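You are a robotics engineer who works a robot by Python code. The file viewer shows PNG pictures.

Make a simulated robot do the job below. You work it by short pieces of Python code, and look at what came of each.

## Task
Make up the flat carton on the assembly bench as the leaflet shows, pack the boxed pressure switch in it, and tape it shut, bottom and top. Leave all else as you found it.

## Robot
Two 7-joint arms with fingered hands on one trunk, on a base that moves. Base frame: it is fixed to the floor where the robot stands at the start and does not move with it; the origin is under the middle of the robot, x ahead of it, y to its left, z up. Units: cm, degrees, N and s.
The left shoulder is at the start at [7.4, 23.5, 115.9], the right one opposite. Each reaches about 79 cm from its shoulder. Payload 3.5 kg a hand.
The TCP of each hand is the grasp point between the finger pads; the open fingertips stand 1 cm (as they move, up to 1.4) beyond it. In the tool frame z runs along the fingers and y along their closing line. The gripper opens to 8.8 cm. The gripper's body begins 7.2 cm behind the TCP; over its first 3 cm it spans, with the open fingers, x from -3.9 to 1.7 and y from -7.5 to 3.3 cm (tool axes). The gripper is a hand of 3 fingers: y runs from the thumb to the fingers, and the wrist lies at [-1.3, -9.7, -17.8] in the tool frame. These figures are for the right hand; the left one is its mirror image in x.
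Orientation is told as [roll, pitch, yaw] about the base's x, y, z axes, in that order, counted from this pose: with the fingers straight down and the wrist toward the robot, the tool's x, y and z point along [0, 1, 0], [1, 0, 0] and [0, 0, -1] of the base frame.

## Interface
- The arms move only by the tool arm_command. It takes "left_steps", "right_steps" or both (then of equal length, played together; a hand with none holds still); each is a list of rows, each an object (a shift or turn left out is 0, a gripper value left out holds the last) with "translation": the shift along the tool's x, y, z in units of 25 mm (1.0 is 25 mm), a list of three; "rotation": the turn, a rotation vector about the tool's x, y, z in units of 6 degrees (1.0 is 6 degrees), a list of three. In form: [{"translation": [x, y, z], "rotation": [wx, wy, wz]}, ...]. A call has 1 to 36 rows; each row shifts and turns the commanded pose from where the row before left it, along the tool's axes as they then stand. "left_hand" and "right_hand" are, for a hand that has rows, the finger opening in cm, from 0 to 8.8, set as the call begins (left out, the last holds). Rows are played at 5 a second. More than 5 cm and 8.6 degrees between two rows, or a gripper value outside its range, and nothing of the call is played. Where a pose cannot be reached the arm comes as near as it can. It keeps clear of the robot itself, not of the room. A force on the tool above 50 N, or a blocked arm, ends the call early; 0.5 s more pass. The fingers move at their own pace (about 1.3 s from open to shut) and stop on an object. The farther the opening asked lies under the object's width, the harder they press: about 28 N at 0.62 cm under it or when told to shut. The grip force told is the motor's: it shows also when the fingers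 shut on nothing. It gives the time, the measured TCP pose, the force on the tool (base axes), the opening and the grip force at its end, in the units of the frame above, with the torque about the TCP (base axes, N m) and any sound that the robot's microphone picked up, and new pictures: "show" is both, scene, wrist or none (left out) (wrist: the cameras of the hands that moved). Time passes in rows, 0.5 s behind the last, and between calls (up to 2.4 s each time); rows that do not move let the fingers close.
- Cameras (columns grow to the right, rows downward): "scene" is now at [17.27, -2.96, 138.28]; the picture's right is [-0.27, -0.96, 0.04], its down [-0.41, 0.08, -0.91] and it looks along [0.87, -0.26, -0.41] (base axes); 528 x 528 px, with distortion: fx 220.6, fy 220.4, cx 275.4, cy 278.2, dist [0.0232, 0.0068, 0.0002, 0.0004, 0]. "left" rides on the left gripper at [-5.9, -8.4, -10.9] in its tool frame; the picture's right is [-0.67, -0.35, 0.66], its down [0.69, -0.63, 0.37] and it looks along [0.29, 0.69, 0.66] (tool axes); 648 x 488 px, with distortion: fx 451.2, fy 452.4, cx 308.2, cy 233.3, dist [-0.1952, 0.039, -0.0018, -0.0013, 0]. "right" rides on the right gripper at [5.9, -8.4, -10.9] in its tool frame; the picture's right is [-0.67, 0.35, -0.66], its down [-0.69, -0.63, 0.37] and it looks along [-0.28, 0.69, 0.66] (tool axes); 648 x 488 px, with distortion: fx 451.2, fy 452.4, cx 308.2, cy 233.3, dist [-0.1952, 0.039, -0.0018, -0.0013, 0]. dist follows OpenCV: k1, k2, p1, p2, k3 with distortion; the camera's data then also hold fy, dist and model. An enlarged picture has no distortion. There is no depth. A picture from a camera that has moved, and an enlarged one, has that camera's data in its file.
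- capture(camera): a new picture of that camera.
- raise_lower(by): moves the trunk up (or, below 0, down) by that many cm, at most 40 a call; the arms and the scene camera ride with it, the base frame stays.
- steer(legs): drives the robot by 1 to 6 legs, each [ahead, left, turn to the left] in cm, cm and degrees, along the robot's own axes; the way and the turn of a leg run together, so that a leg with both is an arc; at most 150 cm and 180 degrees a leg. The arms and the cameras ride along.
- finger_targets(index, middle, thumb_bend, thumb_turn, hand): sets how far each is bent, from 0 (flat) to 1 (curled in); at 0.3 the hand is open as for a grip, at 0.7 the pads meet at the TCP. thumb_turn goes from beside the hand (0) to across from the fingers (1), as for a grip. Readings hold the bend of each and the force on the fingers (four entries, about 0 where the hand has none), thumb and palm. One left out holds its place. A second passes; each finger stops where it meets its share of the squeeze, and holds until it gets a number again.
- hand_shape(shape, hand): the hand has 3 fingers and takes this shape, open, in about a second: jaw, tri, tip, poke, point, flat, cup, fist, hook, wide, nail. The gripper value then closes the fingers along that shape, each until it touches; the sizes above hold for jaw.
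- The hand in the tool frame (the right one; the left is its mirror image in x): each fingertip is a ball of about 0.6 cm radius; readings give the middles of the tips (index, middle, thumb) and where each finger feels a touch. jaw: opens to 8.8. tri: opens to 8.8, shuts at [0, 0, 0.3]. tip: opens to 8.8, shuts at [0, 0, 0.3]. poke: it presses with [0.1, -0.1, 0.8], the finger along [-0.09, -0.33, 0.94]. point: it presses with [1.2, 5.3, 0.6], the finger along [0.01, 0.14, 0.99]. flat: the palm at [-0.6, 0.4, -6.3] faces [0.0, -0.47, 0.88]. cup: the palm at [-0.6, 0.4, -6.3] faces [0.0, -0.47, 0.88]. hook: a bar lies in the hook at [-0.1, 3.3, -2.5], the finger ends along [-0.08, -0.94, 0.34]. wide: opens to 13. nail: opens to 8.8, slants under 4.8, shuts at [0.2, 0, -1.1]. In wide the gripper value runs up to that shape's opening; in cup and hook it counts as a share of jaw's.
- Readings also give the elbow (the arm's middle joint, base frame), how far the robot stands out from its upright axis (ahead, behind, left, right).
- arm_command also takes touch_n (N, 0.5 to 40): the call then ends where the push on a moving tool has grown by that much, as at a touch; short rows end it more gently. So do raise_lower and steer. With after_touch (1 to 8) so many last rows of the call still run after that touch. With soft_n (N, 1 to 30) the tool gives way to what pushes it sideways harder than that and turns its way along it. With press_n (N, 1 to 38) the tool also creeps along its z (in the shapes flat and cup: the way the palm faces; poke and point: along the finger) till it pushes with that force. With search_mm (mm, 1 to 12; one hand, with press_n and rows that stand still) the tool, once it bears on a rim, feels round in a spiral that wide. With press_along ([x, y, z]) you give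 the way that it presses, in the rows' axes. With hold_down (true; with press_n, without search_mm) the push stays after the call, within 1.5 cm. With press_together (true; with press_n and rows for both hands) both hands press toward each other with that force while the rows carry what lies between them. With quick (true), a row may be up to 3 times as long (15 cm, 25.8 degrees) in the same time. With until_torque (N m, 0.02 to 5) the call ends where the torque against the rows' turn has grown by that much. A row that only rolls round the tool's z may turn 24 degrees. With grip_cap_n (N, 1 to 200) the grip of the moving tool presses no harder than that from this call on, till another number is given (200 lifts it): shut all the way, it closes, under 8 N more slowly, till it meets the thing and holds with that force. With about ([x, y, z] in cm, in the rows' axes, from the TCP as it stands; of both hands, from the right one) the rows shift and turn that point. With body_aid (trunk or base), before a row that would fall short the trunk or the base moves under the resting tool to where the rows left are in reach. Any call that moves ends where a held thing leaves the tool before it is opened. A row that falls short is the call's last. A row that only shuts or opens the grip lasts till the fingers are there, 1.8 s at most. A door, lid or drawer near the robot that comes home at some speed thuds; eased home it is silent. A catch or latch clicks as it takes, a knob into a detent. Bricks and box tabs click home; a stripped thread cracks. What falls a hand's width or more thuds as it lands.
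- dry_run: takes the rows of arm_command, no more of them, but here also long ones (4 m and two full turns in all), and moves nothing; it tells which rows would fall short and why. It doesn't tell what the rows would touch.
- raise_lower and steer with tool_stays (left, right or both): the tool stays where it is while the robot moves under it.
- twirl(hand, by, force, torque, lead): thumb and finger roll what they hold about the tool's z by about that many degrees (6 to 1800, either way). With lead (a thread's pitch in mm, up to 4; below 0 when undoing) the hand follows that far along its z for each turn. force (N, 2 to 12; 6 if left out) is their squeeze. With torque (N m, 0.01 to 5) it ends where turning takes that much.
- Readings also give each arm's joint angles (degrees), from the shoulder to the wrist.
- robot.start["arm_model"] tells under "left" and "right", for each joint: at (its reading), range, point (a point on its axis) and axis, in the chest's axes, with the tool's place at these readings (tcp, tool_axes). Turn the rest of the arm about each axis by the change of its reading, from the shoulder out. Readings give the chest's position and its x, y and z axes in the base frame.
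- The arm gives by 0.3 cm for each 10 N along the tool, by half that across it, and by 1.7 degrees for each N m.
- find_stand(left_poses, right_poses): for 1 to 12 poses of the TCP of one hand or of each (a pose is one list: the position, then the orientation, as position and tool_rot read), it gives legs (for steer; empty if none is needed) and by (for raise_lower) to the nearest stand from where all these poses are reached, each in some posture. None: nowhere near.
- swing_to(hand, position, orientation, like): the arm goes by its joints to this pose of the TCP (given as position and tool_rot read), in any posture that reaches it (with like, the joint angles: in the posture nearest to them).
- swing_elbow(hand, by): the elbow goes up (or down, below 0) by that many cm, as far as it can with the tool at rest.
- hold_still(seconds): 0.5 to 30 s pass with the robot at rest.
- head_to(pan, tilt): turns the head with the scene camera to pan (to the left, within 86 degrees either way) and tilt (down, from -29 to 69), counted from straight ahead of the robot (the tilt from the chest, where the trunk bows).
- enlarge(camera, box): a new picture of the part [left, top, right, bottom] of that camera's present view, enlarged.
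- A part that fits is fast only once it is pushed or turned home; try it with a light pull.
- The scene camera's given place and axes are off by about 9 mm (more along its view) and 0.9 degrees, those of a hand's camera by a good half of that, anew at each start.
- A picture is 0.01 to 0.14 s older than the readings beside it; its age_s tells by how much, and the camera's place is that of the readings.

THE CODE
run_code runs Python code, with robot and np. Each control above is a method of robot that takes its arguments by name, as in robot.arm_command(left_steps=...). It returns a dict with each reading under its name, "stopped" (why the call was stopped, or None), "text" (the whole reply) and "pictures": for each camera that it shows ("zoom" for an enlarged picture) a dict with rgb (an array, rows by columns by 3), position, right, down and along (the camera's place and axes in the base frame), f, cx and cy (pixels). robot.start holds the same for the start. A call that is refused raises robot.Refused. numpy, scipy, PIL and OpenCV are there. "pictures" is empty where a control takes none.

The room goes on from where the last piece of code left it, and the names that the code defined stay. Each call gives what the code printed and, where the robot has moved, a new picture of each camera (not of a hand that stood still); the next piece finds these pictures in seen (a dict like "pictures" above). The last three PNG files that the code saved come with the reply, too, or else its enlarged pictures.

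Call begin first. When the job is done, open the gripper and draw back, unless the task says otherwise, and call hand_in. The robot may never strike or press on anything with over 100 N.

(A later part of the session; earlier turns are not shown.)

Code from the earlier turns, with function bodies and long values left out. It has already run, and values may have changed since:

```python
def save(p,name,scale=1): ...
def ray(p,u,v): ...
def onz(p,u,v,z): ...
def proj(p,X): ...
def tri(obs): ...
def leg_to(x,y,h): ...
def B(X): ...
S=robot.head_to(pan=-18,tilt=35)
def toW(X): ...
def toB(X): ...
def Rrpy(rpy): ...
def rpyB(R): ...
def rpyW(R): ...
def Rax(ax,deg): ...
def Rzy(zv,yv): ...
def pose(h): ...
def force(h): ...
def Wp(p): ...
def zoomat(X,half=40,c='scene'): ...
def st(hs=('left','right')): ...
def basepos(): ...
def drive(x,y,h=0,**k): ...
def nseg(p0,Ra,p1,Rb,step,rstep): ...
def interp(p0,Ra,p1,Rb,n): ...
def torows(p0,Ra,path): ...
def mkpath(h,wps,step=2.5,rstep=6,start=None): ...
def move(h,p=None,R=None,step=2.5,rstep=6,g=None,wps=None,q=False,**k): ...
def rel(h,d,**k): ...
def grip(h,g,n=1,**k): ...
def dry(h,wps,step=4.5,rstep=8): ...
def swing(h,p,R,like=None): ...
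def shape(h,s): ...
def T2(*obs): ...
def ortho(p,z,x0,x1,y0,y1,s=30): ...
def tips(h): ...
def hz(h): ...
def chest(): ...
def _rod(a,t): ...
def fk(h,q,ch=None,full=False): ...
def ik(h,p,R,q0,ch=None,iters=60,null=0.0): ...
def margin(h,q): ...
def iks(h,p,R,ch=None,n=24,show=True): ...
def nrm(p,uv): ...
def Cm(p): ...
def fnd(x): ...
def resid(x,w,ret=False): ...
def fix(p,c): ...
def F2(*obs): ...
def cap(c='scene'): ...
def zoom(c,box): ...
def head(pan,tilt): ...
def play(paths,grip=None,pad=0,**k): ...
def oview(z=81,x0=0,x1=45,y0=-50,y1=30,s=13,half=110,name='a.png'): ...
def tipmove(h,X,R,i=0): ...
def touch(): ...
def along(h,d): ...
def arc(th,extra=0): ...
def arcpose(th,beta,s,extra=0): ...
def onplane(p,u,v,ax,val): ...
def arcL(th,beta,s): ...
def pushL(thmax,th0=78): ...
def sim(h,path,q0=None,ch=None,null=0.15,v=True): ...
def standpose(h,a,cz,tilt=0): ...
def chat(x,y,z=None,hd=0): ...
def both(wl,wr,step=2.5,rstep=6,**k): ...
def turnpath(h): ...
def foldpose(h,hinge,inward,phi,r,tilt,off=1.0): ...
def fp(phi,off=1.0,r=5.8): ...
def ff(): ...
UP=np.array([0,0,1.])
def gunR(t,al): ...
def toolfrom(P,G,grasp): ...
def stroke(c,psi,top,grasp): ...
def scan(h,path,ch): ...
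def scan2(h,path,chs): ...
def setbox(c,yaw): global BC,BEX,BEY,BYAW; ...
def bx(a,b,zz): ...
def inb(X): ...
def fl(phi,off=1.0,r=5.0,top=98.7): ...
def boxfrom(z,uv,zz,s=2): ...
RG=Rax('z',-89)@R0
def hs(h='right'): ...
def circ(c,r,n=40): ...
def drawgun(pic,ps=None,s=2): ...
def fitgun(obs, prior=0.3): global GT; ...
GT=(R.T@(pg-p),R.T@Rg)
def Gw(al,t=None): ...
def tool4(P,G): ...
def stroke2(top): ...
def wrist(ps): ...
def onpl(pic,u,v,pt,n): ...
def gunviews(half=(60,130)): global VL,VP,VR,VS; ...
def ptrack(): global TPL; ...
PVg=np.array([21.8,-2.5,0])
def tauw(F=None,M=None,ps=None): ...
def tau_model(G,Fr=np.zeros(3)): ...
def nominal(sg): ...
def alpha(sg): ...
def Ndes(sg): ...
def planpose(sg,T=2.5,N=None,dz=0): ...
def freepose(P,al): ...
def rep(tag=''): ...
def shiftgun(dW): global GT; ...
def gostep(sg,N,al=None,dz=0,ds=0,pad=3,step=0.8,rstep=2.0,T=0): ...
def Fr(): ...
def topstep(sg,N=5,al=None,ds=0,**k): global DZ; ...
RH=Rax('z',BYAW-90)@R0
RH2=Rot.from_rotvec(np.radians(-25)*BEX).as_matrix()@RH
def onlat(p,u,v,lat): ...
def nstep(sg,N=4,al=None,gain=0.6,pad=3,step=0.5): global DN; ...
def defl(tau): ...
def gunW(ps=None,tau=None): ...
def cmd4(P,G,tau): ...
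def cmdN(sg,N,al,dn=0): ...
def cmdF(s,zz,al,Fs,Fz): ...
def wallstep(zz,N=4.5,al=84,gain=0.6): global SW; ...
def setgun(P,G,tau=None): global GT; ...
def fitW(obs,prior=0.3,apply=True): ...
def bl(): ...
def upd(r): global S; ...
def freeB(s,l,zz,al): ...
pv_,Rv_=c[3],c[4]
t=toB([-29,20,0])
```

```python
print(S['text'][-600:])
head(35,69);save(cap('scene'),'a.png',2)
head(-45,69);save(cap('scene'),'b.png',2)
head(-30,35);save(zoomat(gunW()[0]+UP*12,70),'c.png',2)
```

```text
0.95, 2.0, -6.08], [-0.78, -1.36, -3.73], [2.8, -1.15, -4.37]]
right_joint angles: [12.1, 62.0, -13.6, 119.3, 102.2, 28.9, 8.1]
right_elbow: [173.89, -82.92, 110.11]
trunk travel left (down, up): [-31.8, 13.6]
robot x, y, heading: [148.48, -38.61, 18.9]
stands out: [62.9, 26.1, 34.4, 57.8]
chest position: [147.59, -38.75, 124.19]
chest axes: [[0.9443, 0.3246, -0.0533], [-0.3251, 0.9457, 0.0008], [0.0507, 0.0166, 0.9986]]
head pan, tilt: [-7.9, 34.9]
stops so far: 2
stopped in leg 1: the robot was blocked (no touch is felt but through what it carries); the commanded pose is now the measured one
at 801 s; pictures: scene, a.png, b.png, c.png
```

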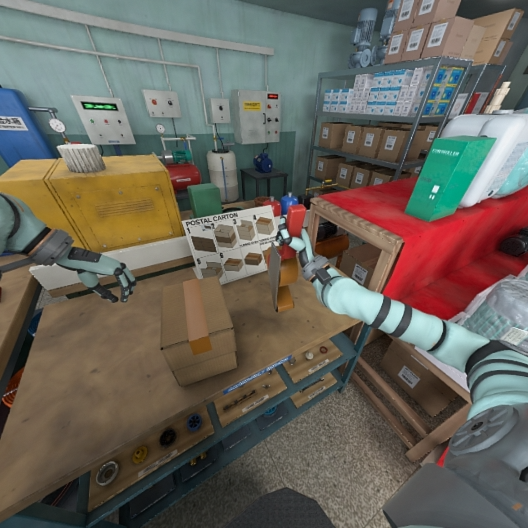

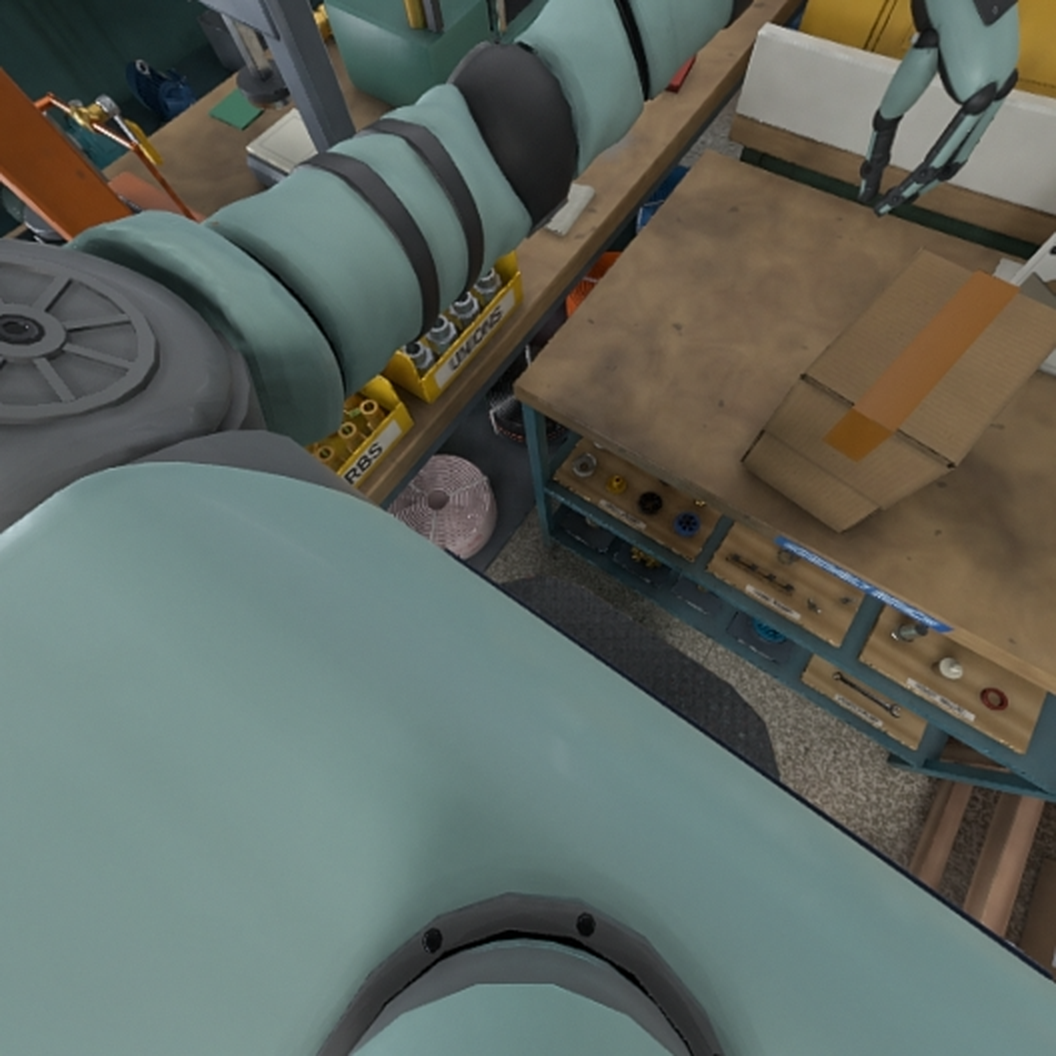

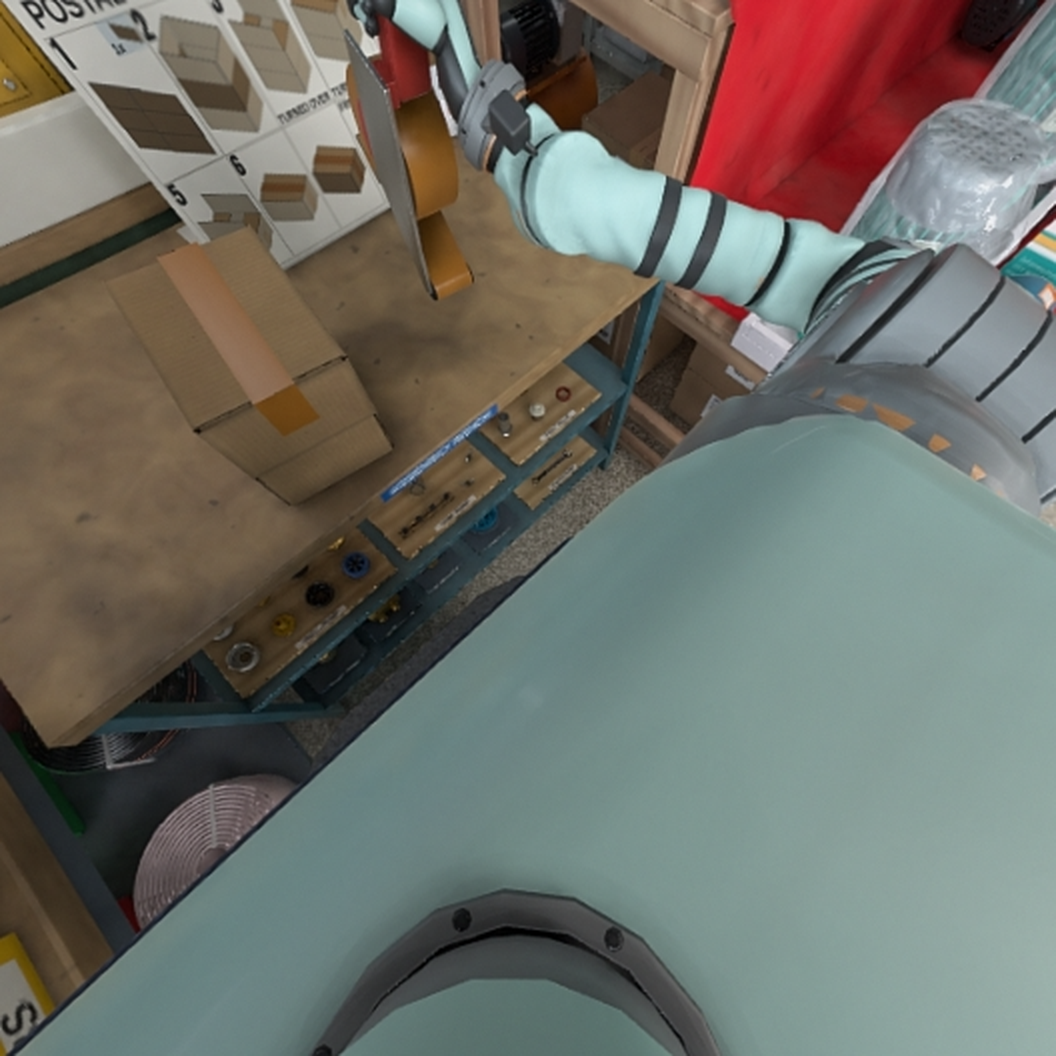

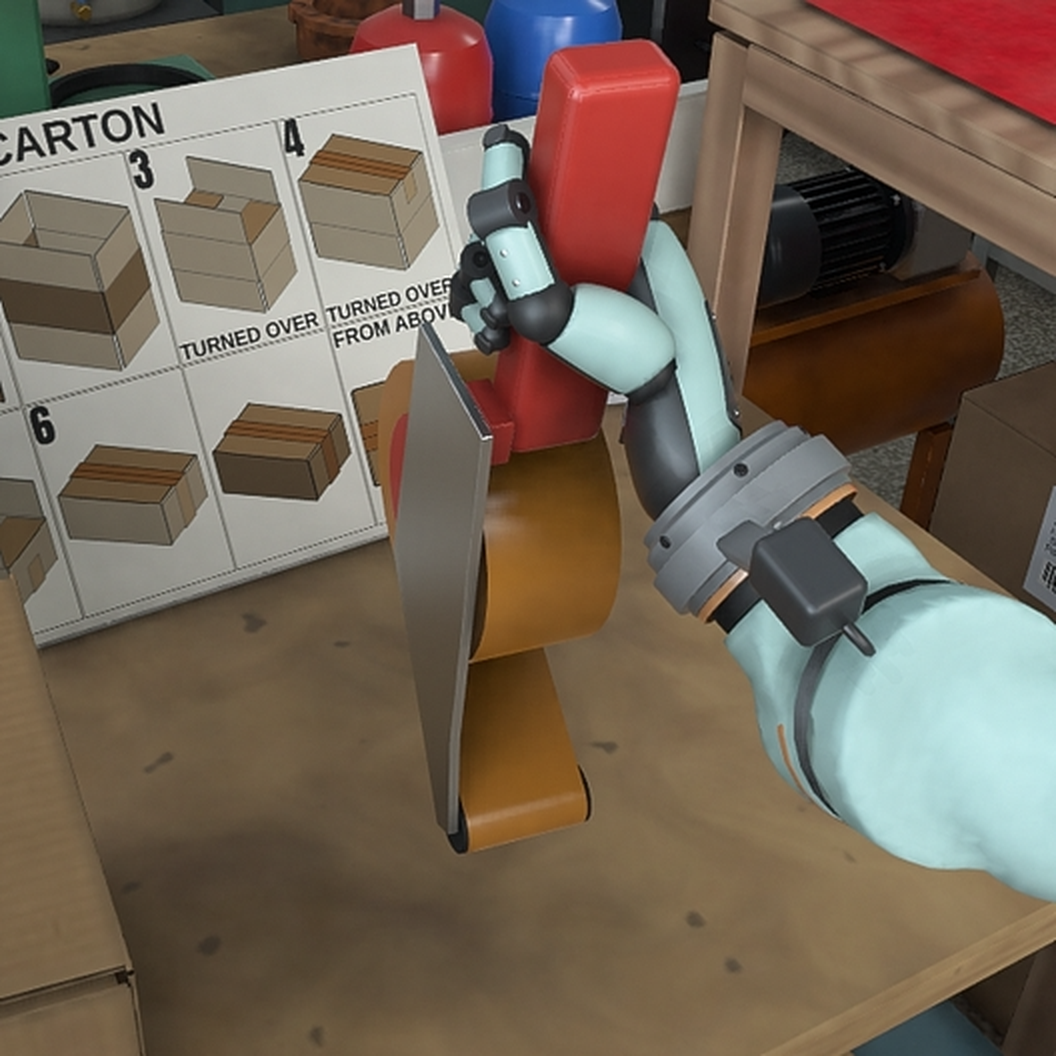

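```python
b=basepos();t0=S['t']
drive(b[0],b[1]-4);st();print(S['t']-t0)
```

```text
base [-43.69  18.98   0.1 ] stopped in leg 1: the robot was blocked (no touch is felt but through what it carries); the commanded pose is now the measured one
left p [ 11.31  23.94 113.01] rpy [  0.   -0.1 -99. ] F [ 0.47 -0.16 -0.5 ] M [ 0.01 -0.03  0.04] w 0.36 gf 0.0 elb [-10.  46. 120.]
right p [  6.68  -8.41 122.68] rpy [100.2 -32.9 -45.1] F [ 0.44 -0.57 -4.1 ] M [ 0.18 -0.02  0.01] w 3.03 gf 80.0 elb [-34. -31. 111.]
STOPPED stopped in leg 1: the robot was blocked (no touch is felt but through what it carries); the commanded pose is now the measured one
2.5
at 803 s; pictures: scene, right, left
```

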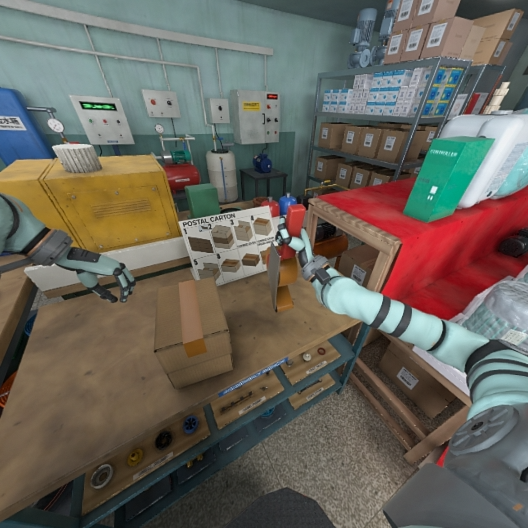

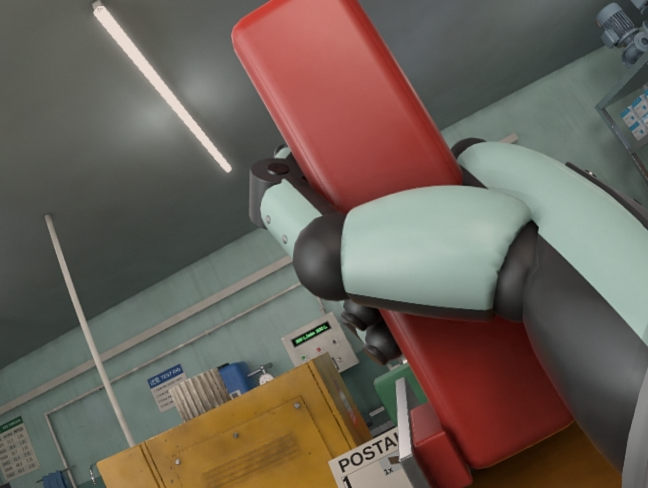

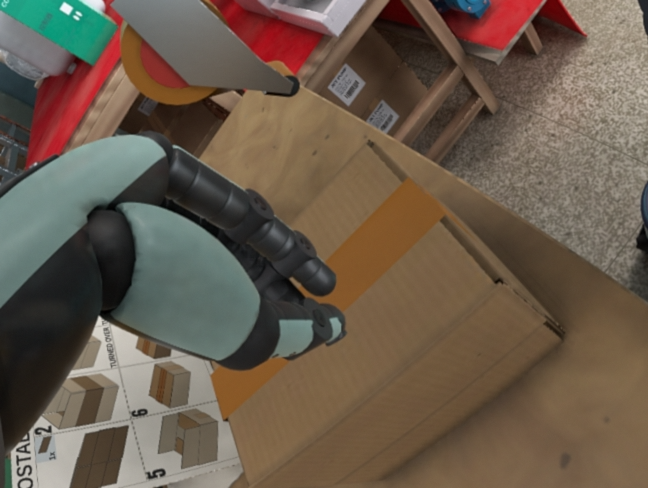

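```python
Z0=dict(translation=[0,0,0],rotation=[0,0,0])
upd(robot.arm_command(right_steps=[Z0]*6,grip_cap_n=70));rep();print(S['right_finger_force'],S['right_bend'],S['right_shape'])
```

```text
P [ -8.9  -25.7  100.16] al 9.8 F(s,l,z) [ 0.2 -0.   0.4] tau -0.16 L [-0.1 -0.1  0.1] ff [26.3, 10.2, 0.0, 0.0, 50.2, 51.9] 
69.4 [0.91, 0.92, 0.87, 0.66] fingers
at 805 s; pictures: scene
```

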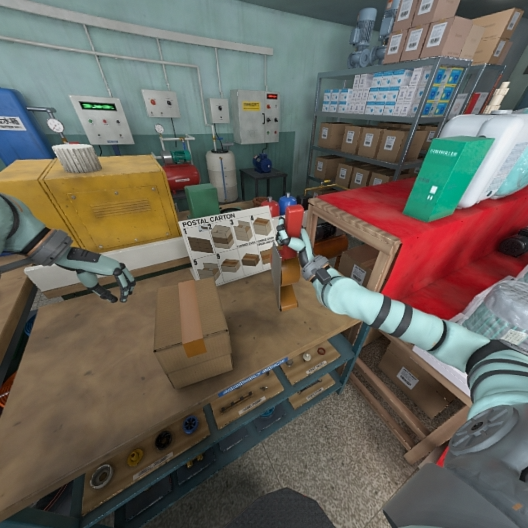

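```python
drive(-29,19.5);rep();head(-8,35)
wps=[(bx(2,14,112),RH2),(pv_+UP*7-BEX*3,Rv_),(pv_+UP*1.0,Rv_)]
sim('left',mkpath('left',wps,2.5,6));dry('left',wps)
```

```text
base [-29.45  19.19  -0.2 ] None
 P [  5.53 -22.95 100.23] al 9.8 F(s,l,z) [-0.6  0.4  0.7] tau -0.17 L [0.3 0.6 0.3] ff [26.3, 10.0, 0.1, 0.0, 50.2, 51.8] 
left worst err 0.02 min margin 15 end q [  78.    2.  -11.   27.  106. -115. -157.] elbow [  4.  36. 119.]
every row is in reach
left fingertips at the last pose, as now bent (base frame): [[220.1, -22.8, 103.6], [219.6, -23.6, 104.6], [221.0, -22.7, 105.0]]
at 808 s; pictures: scene, right, left
```

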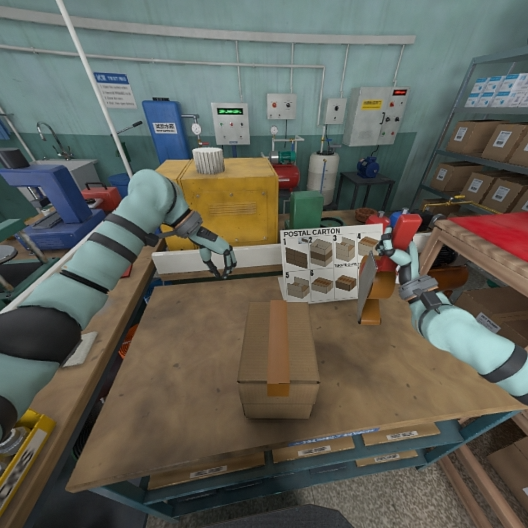

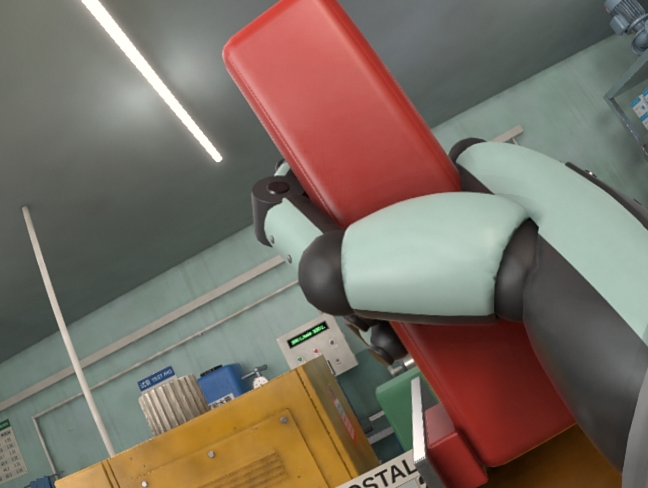

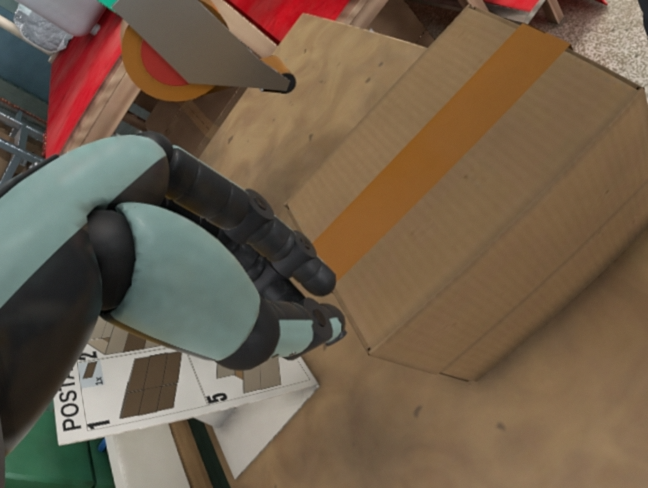

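```python
move('left',wps=wps,step=2.5,rstep=6,pad=2,touch_n=6)
save(zoomat(bx(12,0,95.5),110,'left'),'a.png',1.5)
```

```text
left p [ 28.92  11.8  104.44] rpy [ 57.1  38.6 175.3] F [ 0.15 -0.48  0.5 ] M [ 0.04  0.05 -0.01] w 0.36 gf 0.1 elb [  4.  36. 118.]
at 819 s; pictures: scene, left, a.png
```

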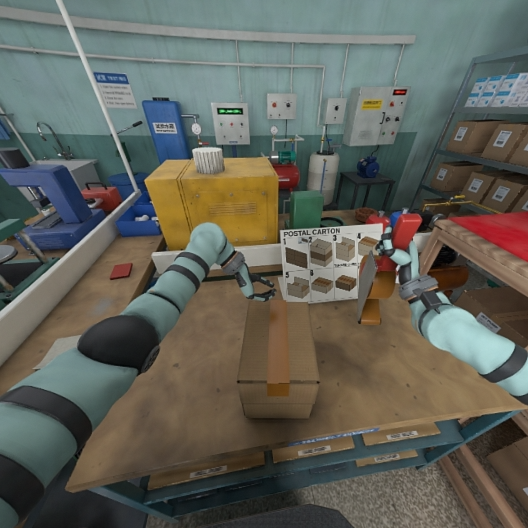

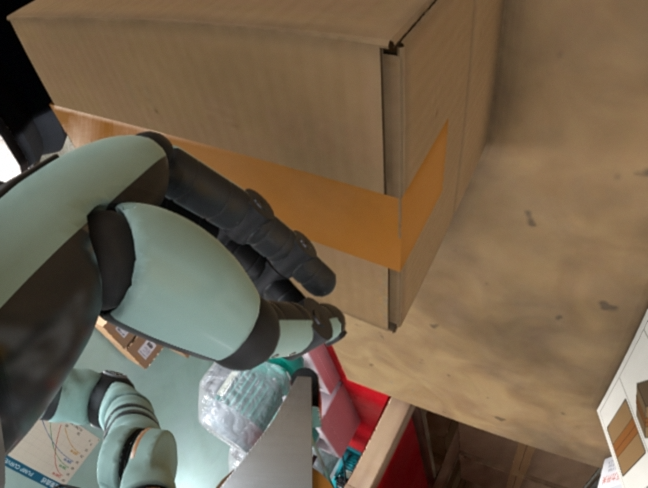

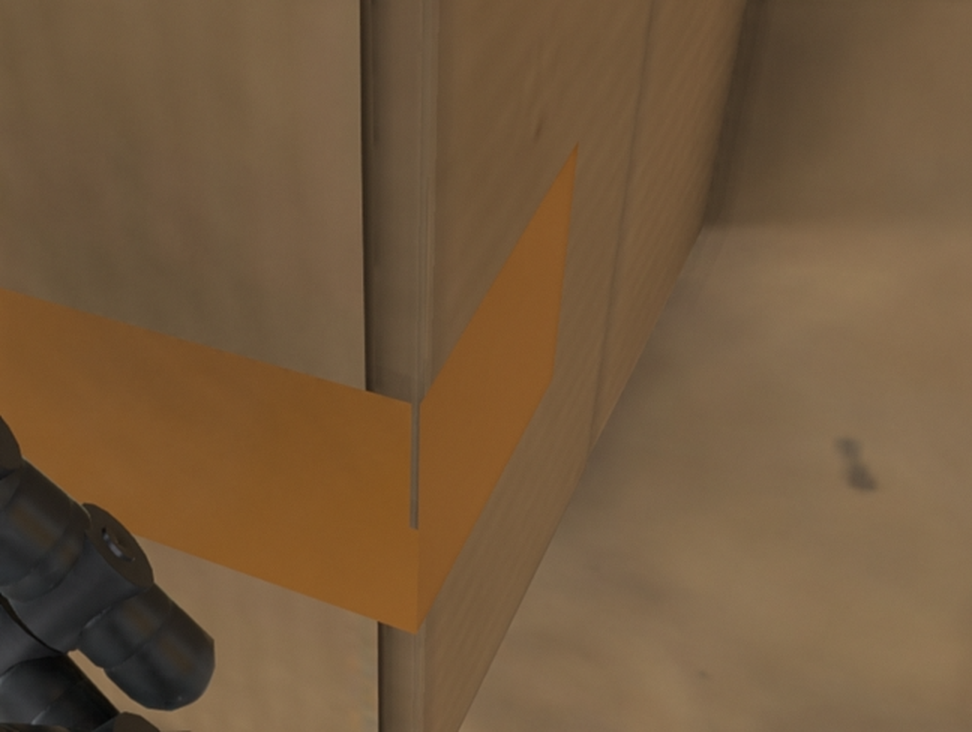

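```python
move('left',wps=[(pv_+UP*8-BEX*3,Rv_),(bx(2,14,113),RH2),(bx(-2,10,116),RH2)],q=True)
P,G=gunW()
VS=zoomat(P+G@[9,-3,0],50);VL=zoomat(P+G@[9,-3,0],150,'left')
save(drawgun(VS),'a.png');save(drawgun(VL),'b.png');rep()
```

```text
P [  5.11 -22.94 100.24] al 8.8 F(s,l,z) [-0.6 -1.1  0.3] tau -0.22 L [-0.4 -0.5  0.3] ff [26.3, 10.1, 0.0, 0.0, 50.0, 51.6]
at 825 s; pictures: scene, left, a.png, b.png
```

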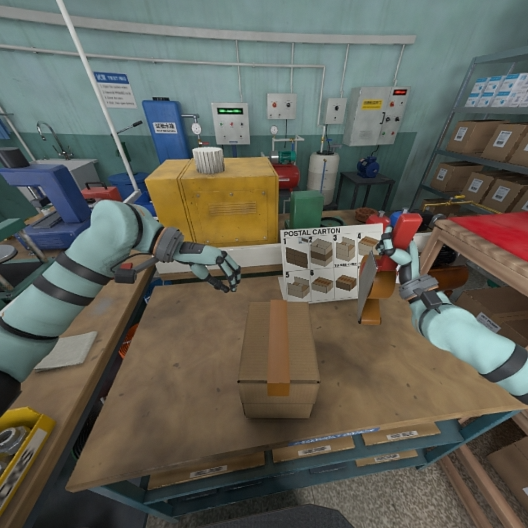

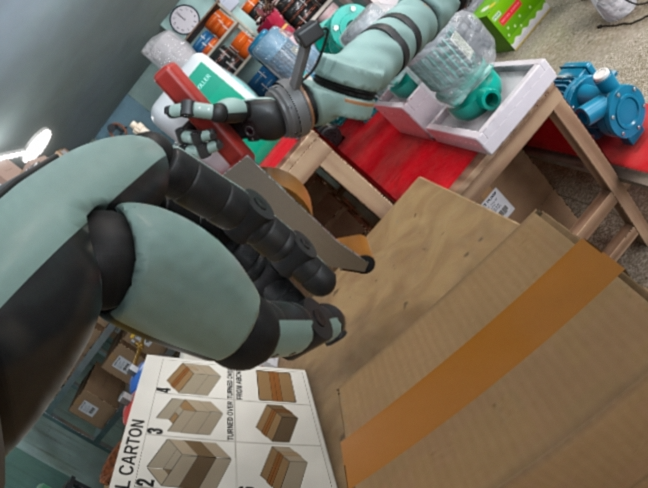

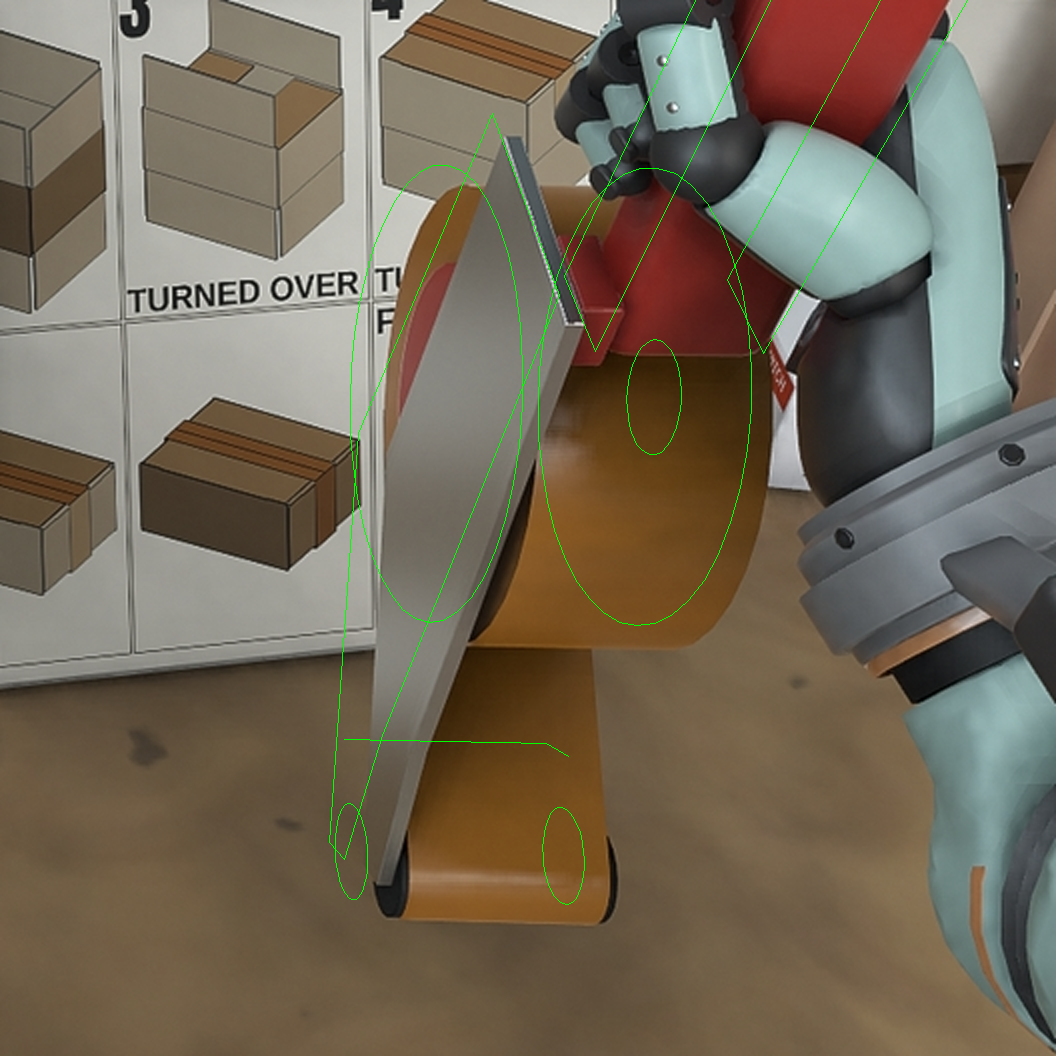

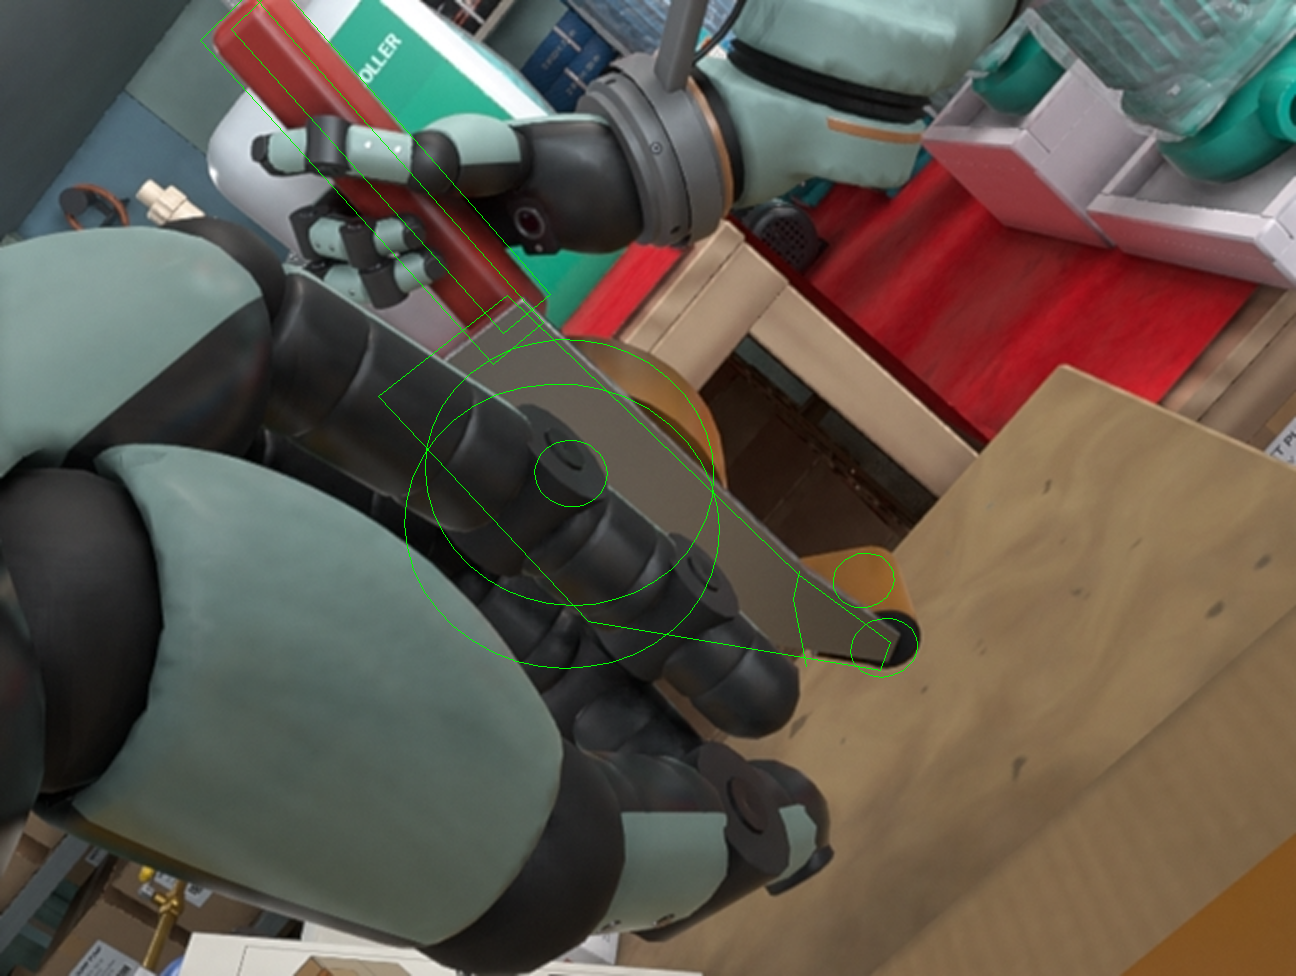

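```python
fitW([(VS,dict(pB=(504,137),plateo=(565,323),p1=(374,884),roller=(597,876)),2),(VL,dict(plateo=(520,303),p1=(897,636),rollerb=(890,640),p0=(886,662)),2)],prior=0.5)
print(GT)
G0P=np.array([10.33,-46.77,82.95])
pL,RL=tool4(G0P,np.eye(3));print('tool at home',pL,rpyW(RL),'RG',rpyW(RG),'wrist',pL+RL@[-1.3,-9.7,-17.8],'tips',[(pL+RL@np.array(t_)).round(1) for t_ in S['right_fingertips']])
def gpose(Ppiv,G): return tool4(np.array(Ppiv,float)-G@PVg,G)
Gup=gunW()[1]
def Glay(yaw,roll): return Rax('z',yaw)@Rax('y',-roll)
print(Gup.round(2),Glay(90,90).round(2))
```

```text
res mm [ 0.2 -0.2 -0.2 -0.9  0.3 -1.6  0.4 -0.3  0.7 -0.4  0.9 -0.1  0.9  0.4  0.9  0.5] rot [-1.9  2.2 -0.1] P [  4.87 -23.81  99.84] w axis [-0.04 -1.    0.04]
(array([-19.11, -10.61,  -8.57]), array([[ 0.92,  0.37, -0.12],
       [ 0.38, -0.79,  0.49],
       [ 0.09, -0.49, -0.87]]))
tool at home [ 32.71 -52.27  78.5 ] [ -7.63 -29.21 -64.36] RG [  0.   0. -89.] wrist [ 26.25 -36.33  89.32] tips [array([ 32.3, -49.4,  80.8]), array([ 31.1, -49.7,  80.9]), array([ 36.2, -51. ,  80.9])]
[[-0.14 -0.97 -0.2 ]
 [ 0.07  0.19 -0.98]
 [ 0.99 -0.15  0.04]] [[ 0. -1. -0.]
 [ 0.  0. -1.]
 [ 1.  0.  0.]]
at 825 s; pictures: none, as the robot has not moved
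```

```python
pivH=G0P+PVg;print('pivot home',pivH, 'cam',pL+RL@[5.9,-8.4,-10.9])
dy=basepos()[1]+14
pA=pivH+[-4,dy,25]
wps=[gpose([20,-12,120],Glay(85,80)),gpose([22,-13,116],Glay(85,40)),gpose([24,-14,113],Glay(70,10)),gpose([26,-15,110],Glay(35,5)),gpose(pA,Glay(0,4))]
path=mkpath('right',wps,2.5,6);o=sim('right',path);print(len(path))
for k in range(0,len(o),4): print(o[k][0].round(0),round(o[k][1],2),o[k][2][3].round(0))
q=o[-1][0]
for bxy,cz in [((-29,-14),124),((-29,-14),116),((-29,-10),116)]:
    ch=chat(*bxy,z=cz);print(bxy,cz)
    sim('right',[gpose(pivH+[-4*(f>20),0,f],Glay(0,4)) for f in [25,18,12,6,1.5]],q0=q,ch=ch)
dry('right',wps)
```

```text
pivot home [ 32.13 -49.27  82.95] cam [ 34.   -38.09  83.15]
right worst err 4.2 min margin 0 end q [  59.   46.  -54.   81.  129.  141. -139.] elbow [ -1. -20. 115.]
28
[ 15.  68. -18. 118. 105.  29.  11.] 0.0 [-19. -32. 113.]
[ 30.  84. -39. 114. 108.  26.  16.] 0.01 [-17. -34. 122.]
[ 47.  90. -60. 111. 115.  20.  -1.] 0.01 [-16. -33. 126.]
[ 81.  91. -99. 113. 148.  29. -44.] 0.01 [-13. -32. 131.]
[  94.   83. -112.  114.  164.   51.  -76.] 1.77 [-10. -29. 133.]
[  68.   73.  -78.  110.  164.   88. -105.] 2.21 [ -7. -29. 125.]
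[  56.   56.  -56.   97.  144.  122. -129.] 0.01 [ -4. -24. 117.]
(-29, -14) 124
right worst err 2.55 min margin 21 end q [ 49.  11. -18.  24. 111.  82. -99.] elbow [ -1. -39. 105.]
(-29, -14) 116
right worst err 0.01 min margin 13 end q [  48.   16.  -21.   41.  113.   96. -116.] elbow [ -2. -41.  97.]
(-29, -10) 116
right worst err 0.01 min margin 21 end q [  47.   18.  -16.   41.  113.   90. -116.] elbow [ -2. -39.  97.]
right hand would fall short: row 15, 16, 17, 18, 19, 20, 21, 22 (row 15: joint 3, 5 at its end (1 is at the shoulder); short by 0.7 cm and 6.0 degrees; another posture of the arm reaches the last pose; with body_aid the robot looks for a place from which the rows are in reach)
right fingertips at the last pose, as now bent (base frame): [[228.9, -49.3, 105.9], [227.9, -50.0, 105.8], [233.3, -49.5, 106.2]]
at 825 s; pictures: scene
```

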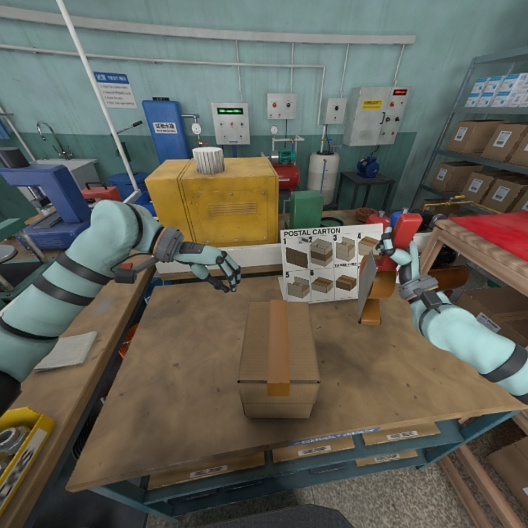

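```python
opts={'direct':[gpose(pA,Glay(0,4))],
 'mid':[gpose([26,-14,116],Glay(50,45)),gpose(pA,Glay(0,4))],
 'yawfirst':[gpose([26,-14,118],Glay(30,70)),gpose(pA,Glay(0,4))],
 'rollfirstlow':[gpose([28,-14,112],Glay(75,40)),gpose([28,-15,108],Glay(50,10)),gpose(pA,Glay(0,4))],
 'left':[gpose([28,-6,121],Glay(70,60)),gpose([30,-8,116],Glay(45,20)),gpose(pA,Glay(0,4))]}
for k,wps in opts.items():
    print(k);path=mkpath('right',wps,2.5,6);o=sim('right',path)
    print('   min elbow y',min(x[2][3][1] for x in o).round(0),'max j5',max(x[0][4] for x in o).round(0),'max j6',max(x[0][5] for x in o).round(0))
    rows=torows(*pose('right'),mkpath('right',wps,4.5,8));print('   ',robot.dry_run(right_steps=rows)['text'].split('\n')[0][:200])
print([ (j['range']) for j in robot.start['arm_model']['right']['joints']] if 'joints' in robot.start['arm_model']['right'] else robot.start['arm_model']['right'].keys())
```

```text
direct
right worst err 0.01 min margin 7 end q [  57.   45.  -50.   81.  126.  141. -142.] elbow [ -2. -20. 114.]
   min elbow y -34.0 max j5 157.0 max j6 141.0
    every row is in reach
mid
right worst err 0.01 min margin 9 end q [  55.   44.  -48.   81.  123.  141. -144.] elbow [ -2. -20. 113.]
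   min elbow y -33.0 max j5 155.0 max j6 141.0
    every row is in reach
yawfirst
right worst err 0.01 min margin 13 end q [  42.    9.    3.   80.   90.  110. -159.] elbow [ -4.  -7. 103.]
   min elbow y -32.0 max j5 125.0 max j6 114.0
    every row is in reach
rollfirstlow
right worst err 1.7 min margin 0 end q [  57.   45.  -50.   81.  126.  141. -142.] elbow [ -2. -20. 114.]
   min elbow y -33.0 max j5 164.0 max j6 141.0
    right hand would fall short: row 12, 13, 14, 15, 16, 17, 18, 19 (row 12: joint 5 at its end (1 is at the shoulder); short by 1.0 cm and 6.0 degrees; another posture of the arm reaches the last pose; w
left
right worst err 1.62 min margin 0 end q [  56.   44.  -49.   81.  124.  141. -143.] elbow [ -2. -20. 114.]
   min elbow y -32.0 max j5 164.0 max j6 141.0
    right hand would fall short: row 8 (row 8: joint 5 at its end (1 is at the shoulder); short by 1.0 cm and 5.0 degrees; another posture of the arm reaches the last pose; with body_aid the robot looks f
dict_keys(['at', 'range', 'point', 'axis', 'slides', 'tcp', 'tool_axes'])
at 825 s; pictures: scene
```

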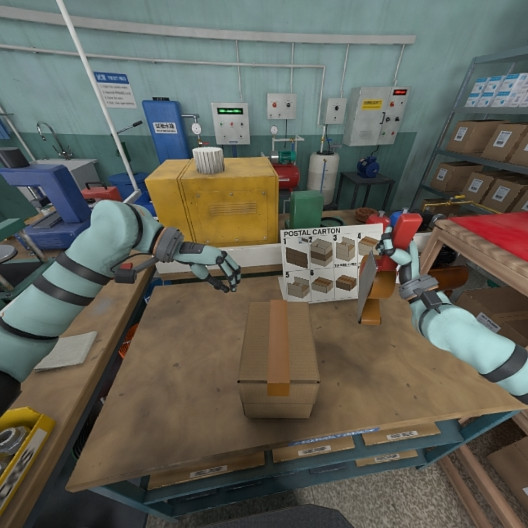

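```python
move('left',[10,33,112],RH,q=True)
wps=[gpose([26,-14,118],Glay(38,62)),gpose(pA,Glay(0,8))]
move('right',wps=wps,step=2,rstep=4,pad=2);print(S['right_joint angles'],S['right_finger forces'])
head(-25,45);P,G=gunW()
VS=zoomat(P+G@[12,-3,0],90);save(drawgun(VS),'a.png')
```

```text
right p [ 29.45 -18.87 103.65] rpy [  1.3 -32.8 -68.7] F [ 1.   -0.77 -3.7 ] M [-0.01 -0.45  0.  ] w 2.77 gf 65.5 elb [ -1. -21. 117.]
[61.6, 49.0, -61.3, 84.0, 133.8, 140.5, -130.0] [28.2, 13.4, 0.0, 0.1, 42.6, 46.4]
at 835 s; pictures: scene, right, left, a.png
```

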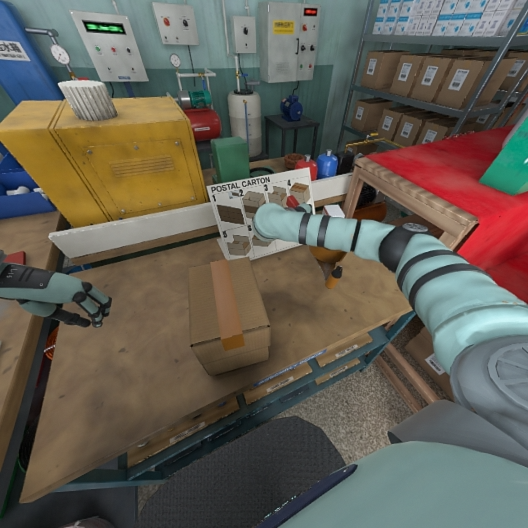

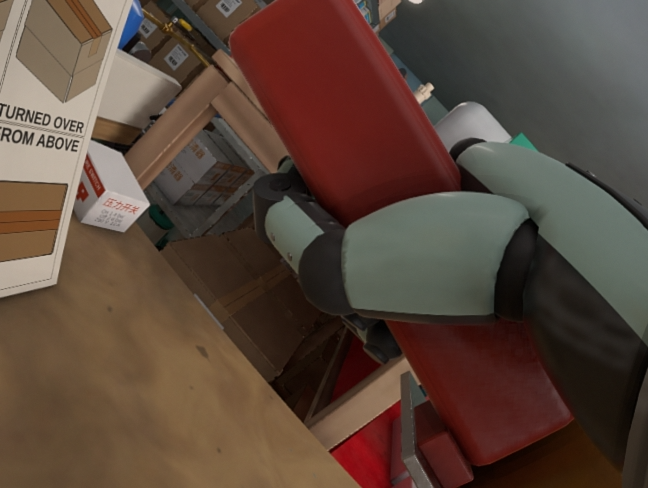

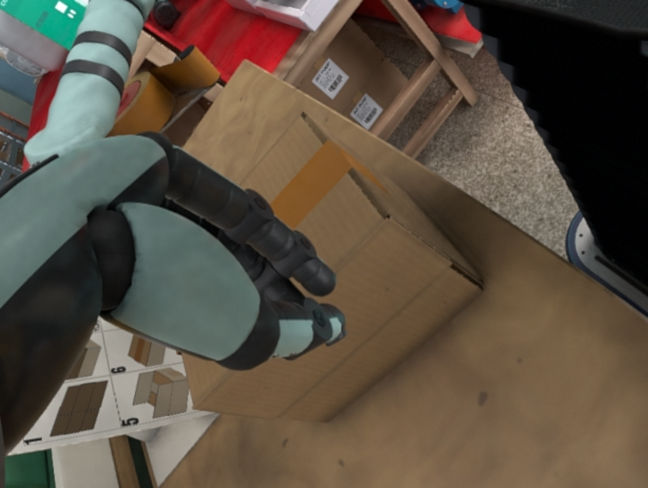

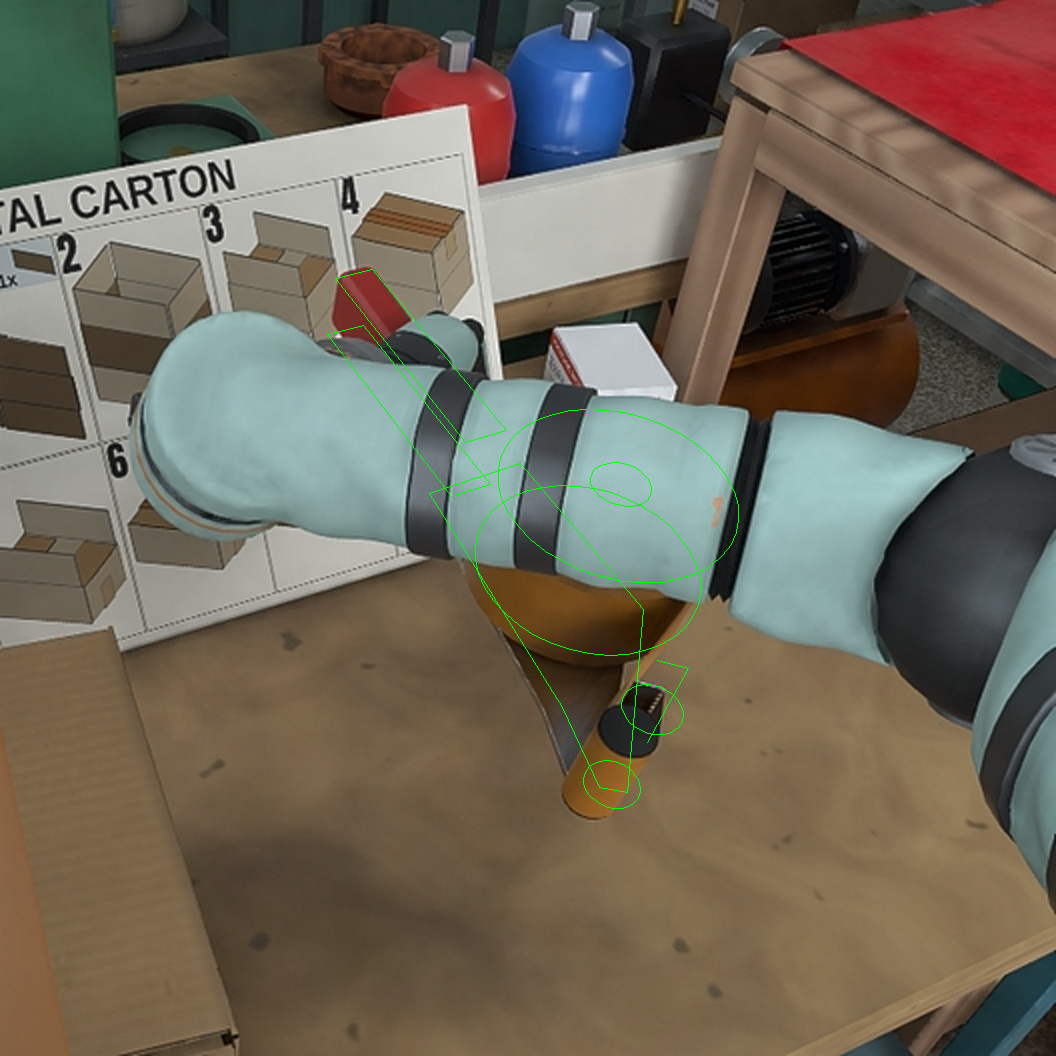

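```python
move('left',[8,38,121],RH,q=True)
drive(-29,-12);upd(robot.raise_lower(by=-7));st();print(chest()[0],S['right_finger forces'])
move('right',*gpose(pivH+[-1,0,9],Glay(0,5)),step=1.5,rstep=4,pad=2);print(S['right_joint angles'])
head(-25,45);P,G=gunW()
VS=zoomat(P+G@[12,-3,0],80);save(drawgun(VS),'a.png')
```

```text
base [-28.91 -12.32   0.1 ] None
left p [  8.37   6.56 114.07] rpy [  0.3   0.3 -99.3] F [ 0.35  0.09 -0.1 ] M [-0.02 -0.   -0.03] w 0.36 gf 0.0 elb [ -5.  36. 121.]
right p [ 30.01 -50.3   96.76] rpy [  0.8 -32.6 -68.4] F [ 0.35 -0.22 -5.3 ] M [-0.06 -0.43  0.02] w 2.98 gf 75.9 elb [ -1. -51. 103.]
[-27.81 -12.13 116.9 ] [32.8, 18.5, 0.0, 0.0, 44.1, 56.8]
right p [ 31.92 -52.3   87.44] rpy [ -2.3 -31.1 -67.2] F [ 0.47 -0.48 -4.2 ] M [-0.05 -0.39  0.01] w 3.37 gf 94.4 elb [ -2. -49.  99.]
[46.9, 34.0, -34.4, 72.0, 119.1, 121.2, -131.9]
at 845 s; pictures: scene, right, left, a.png
```

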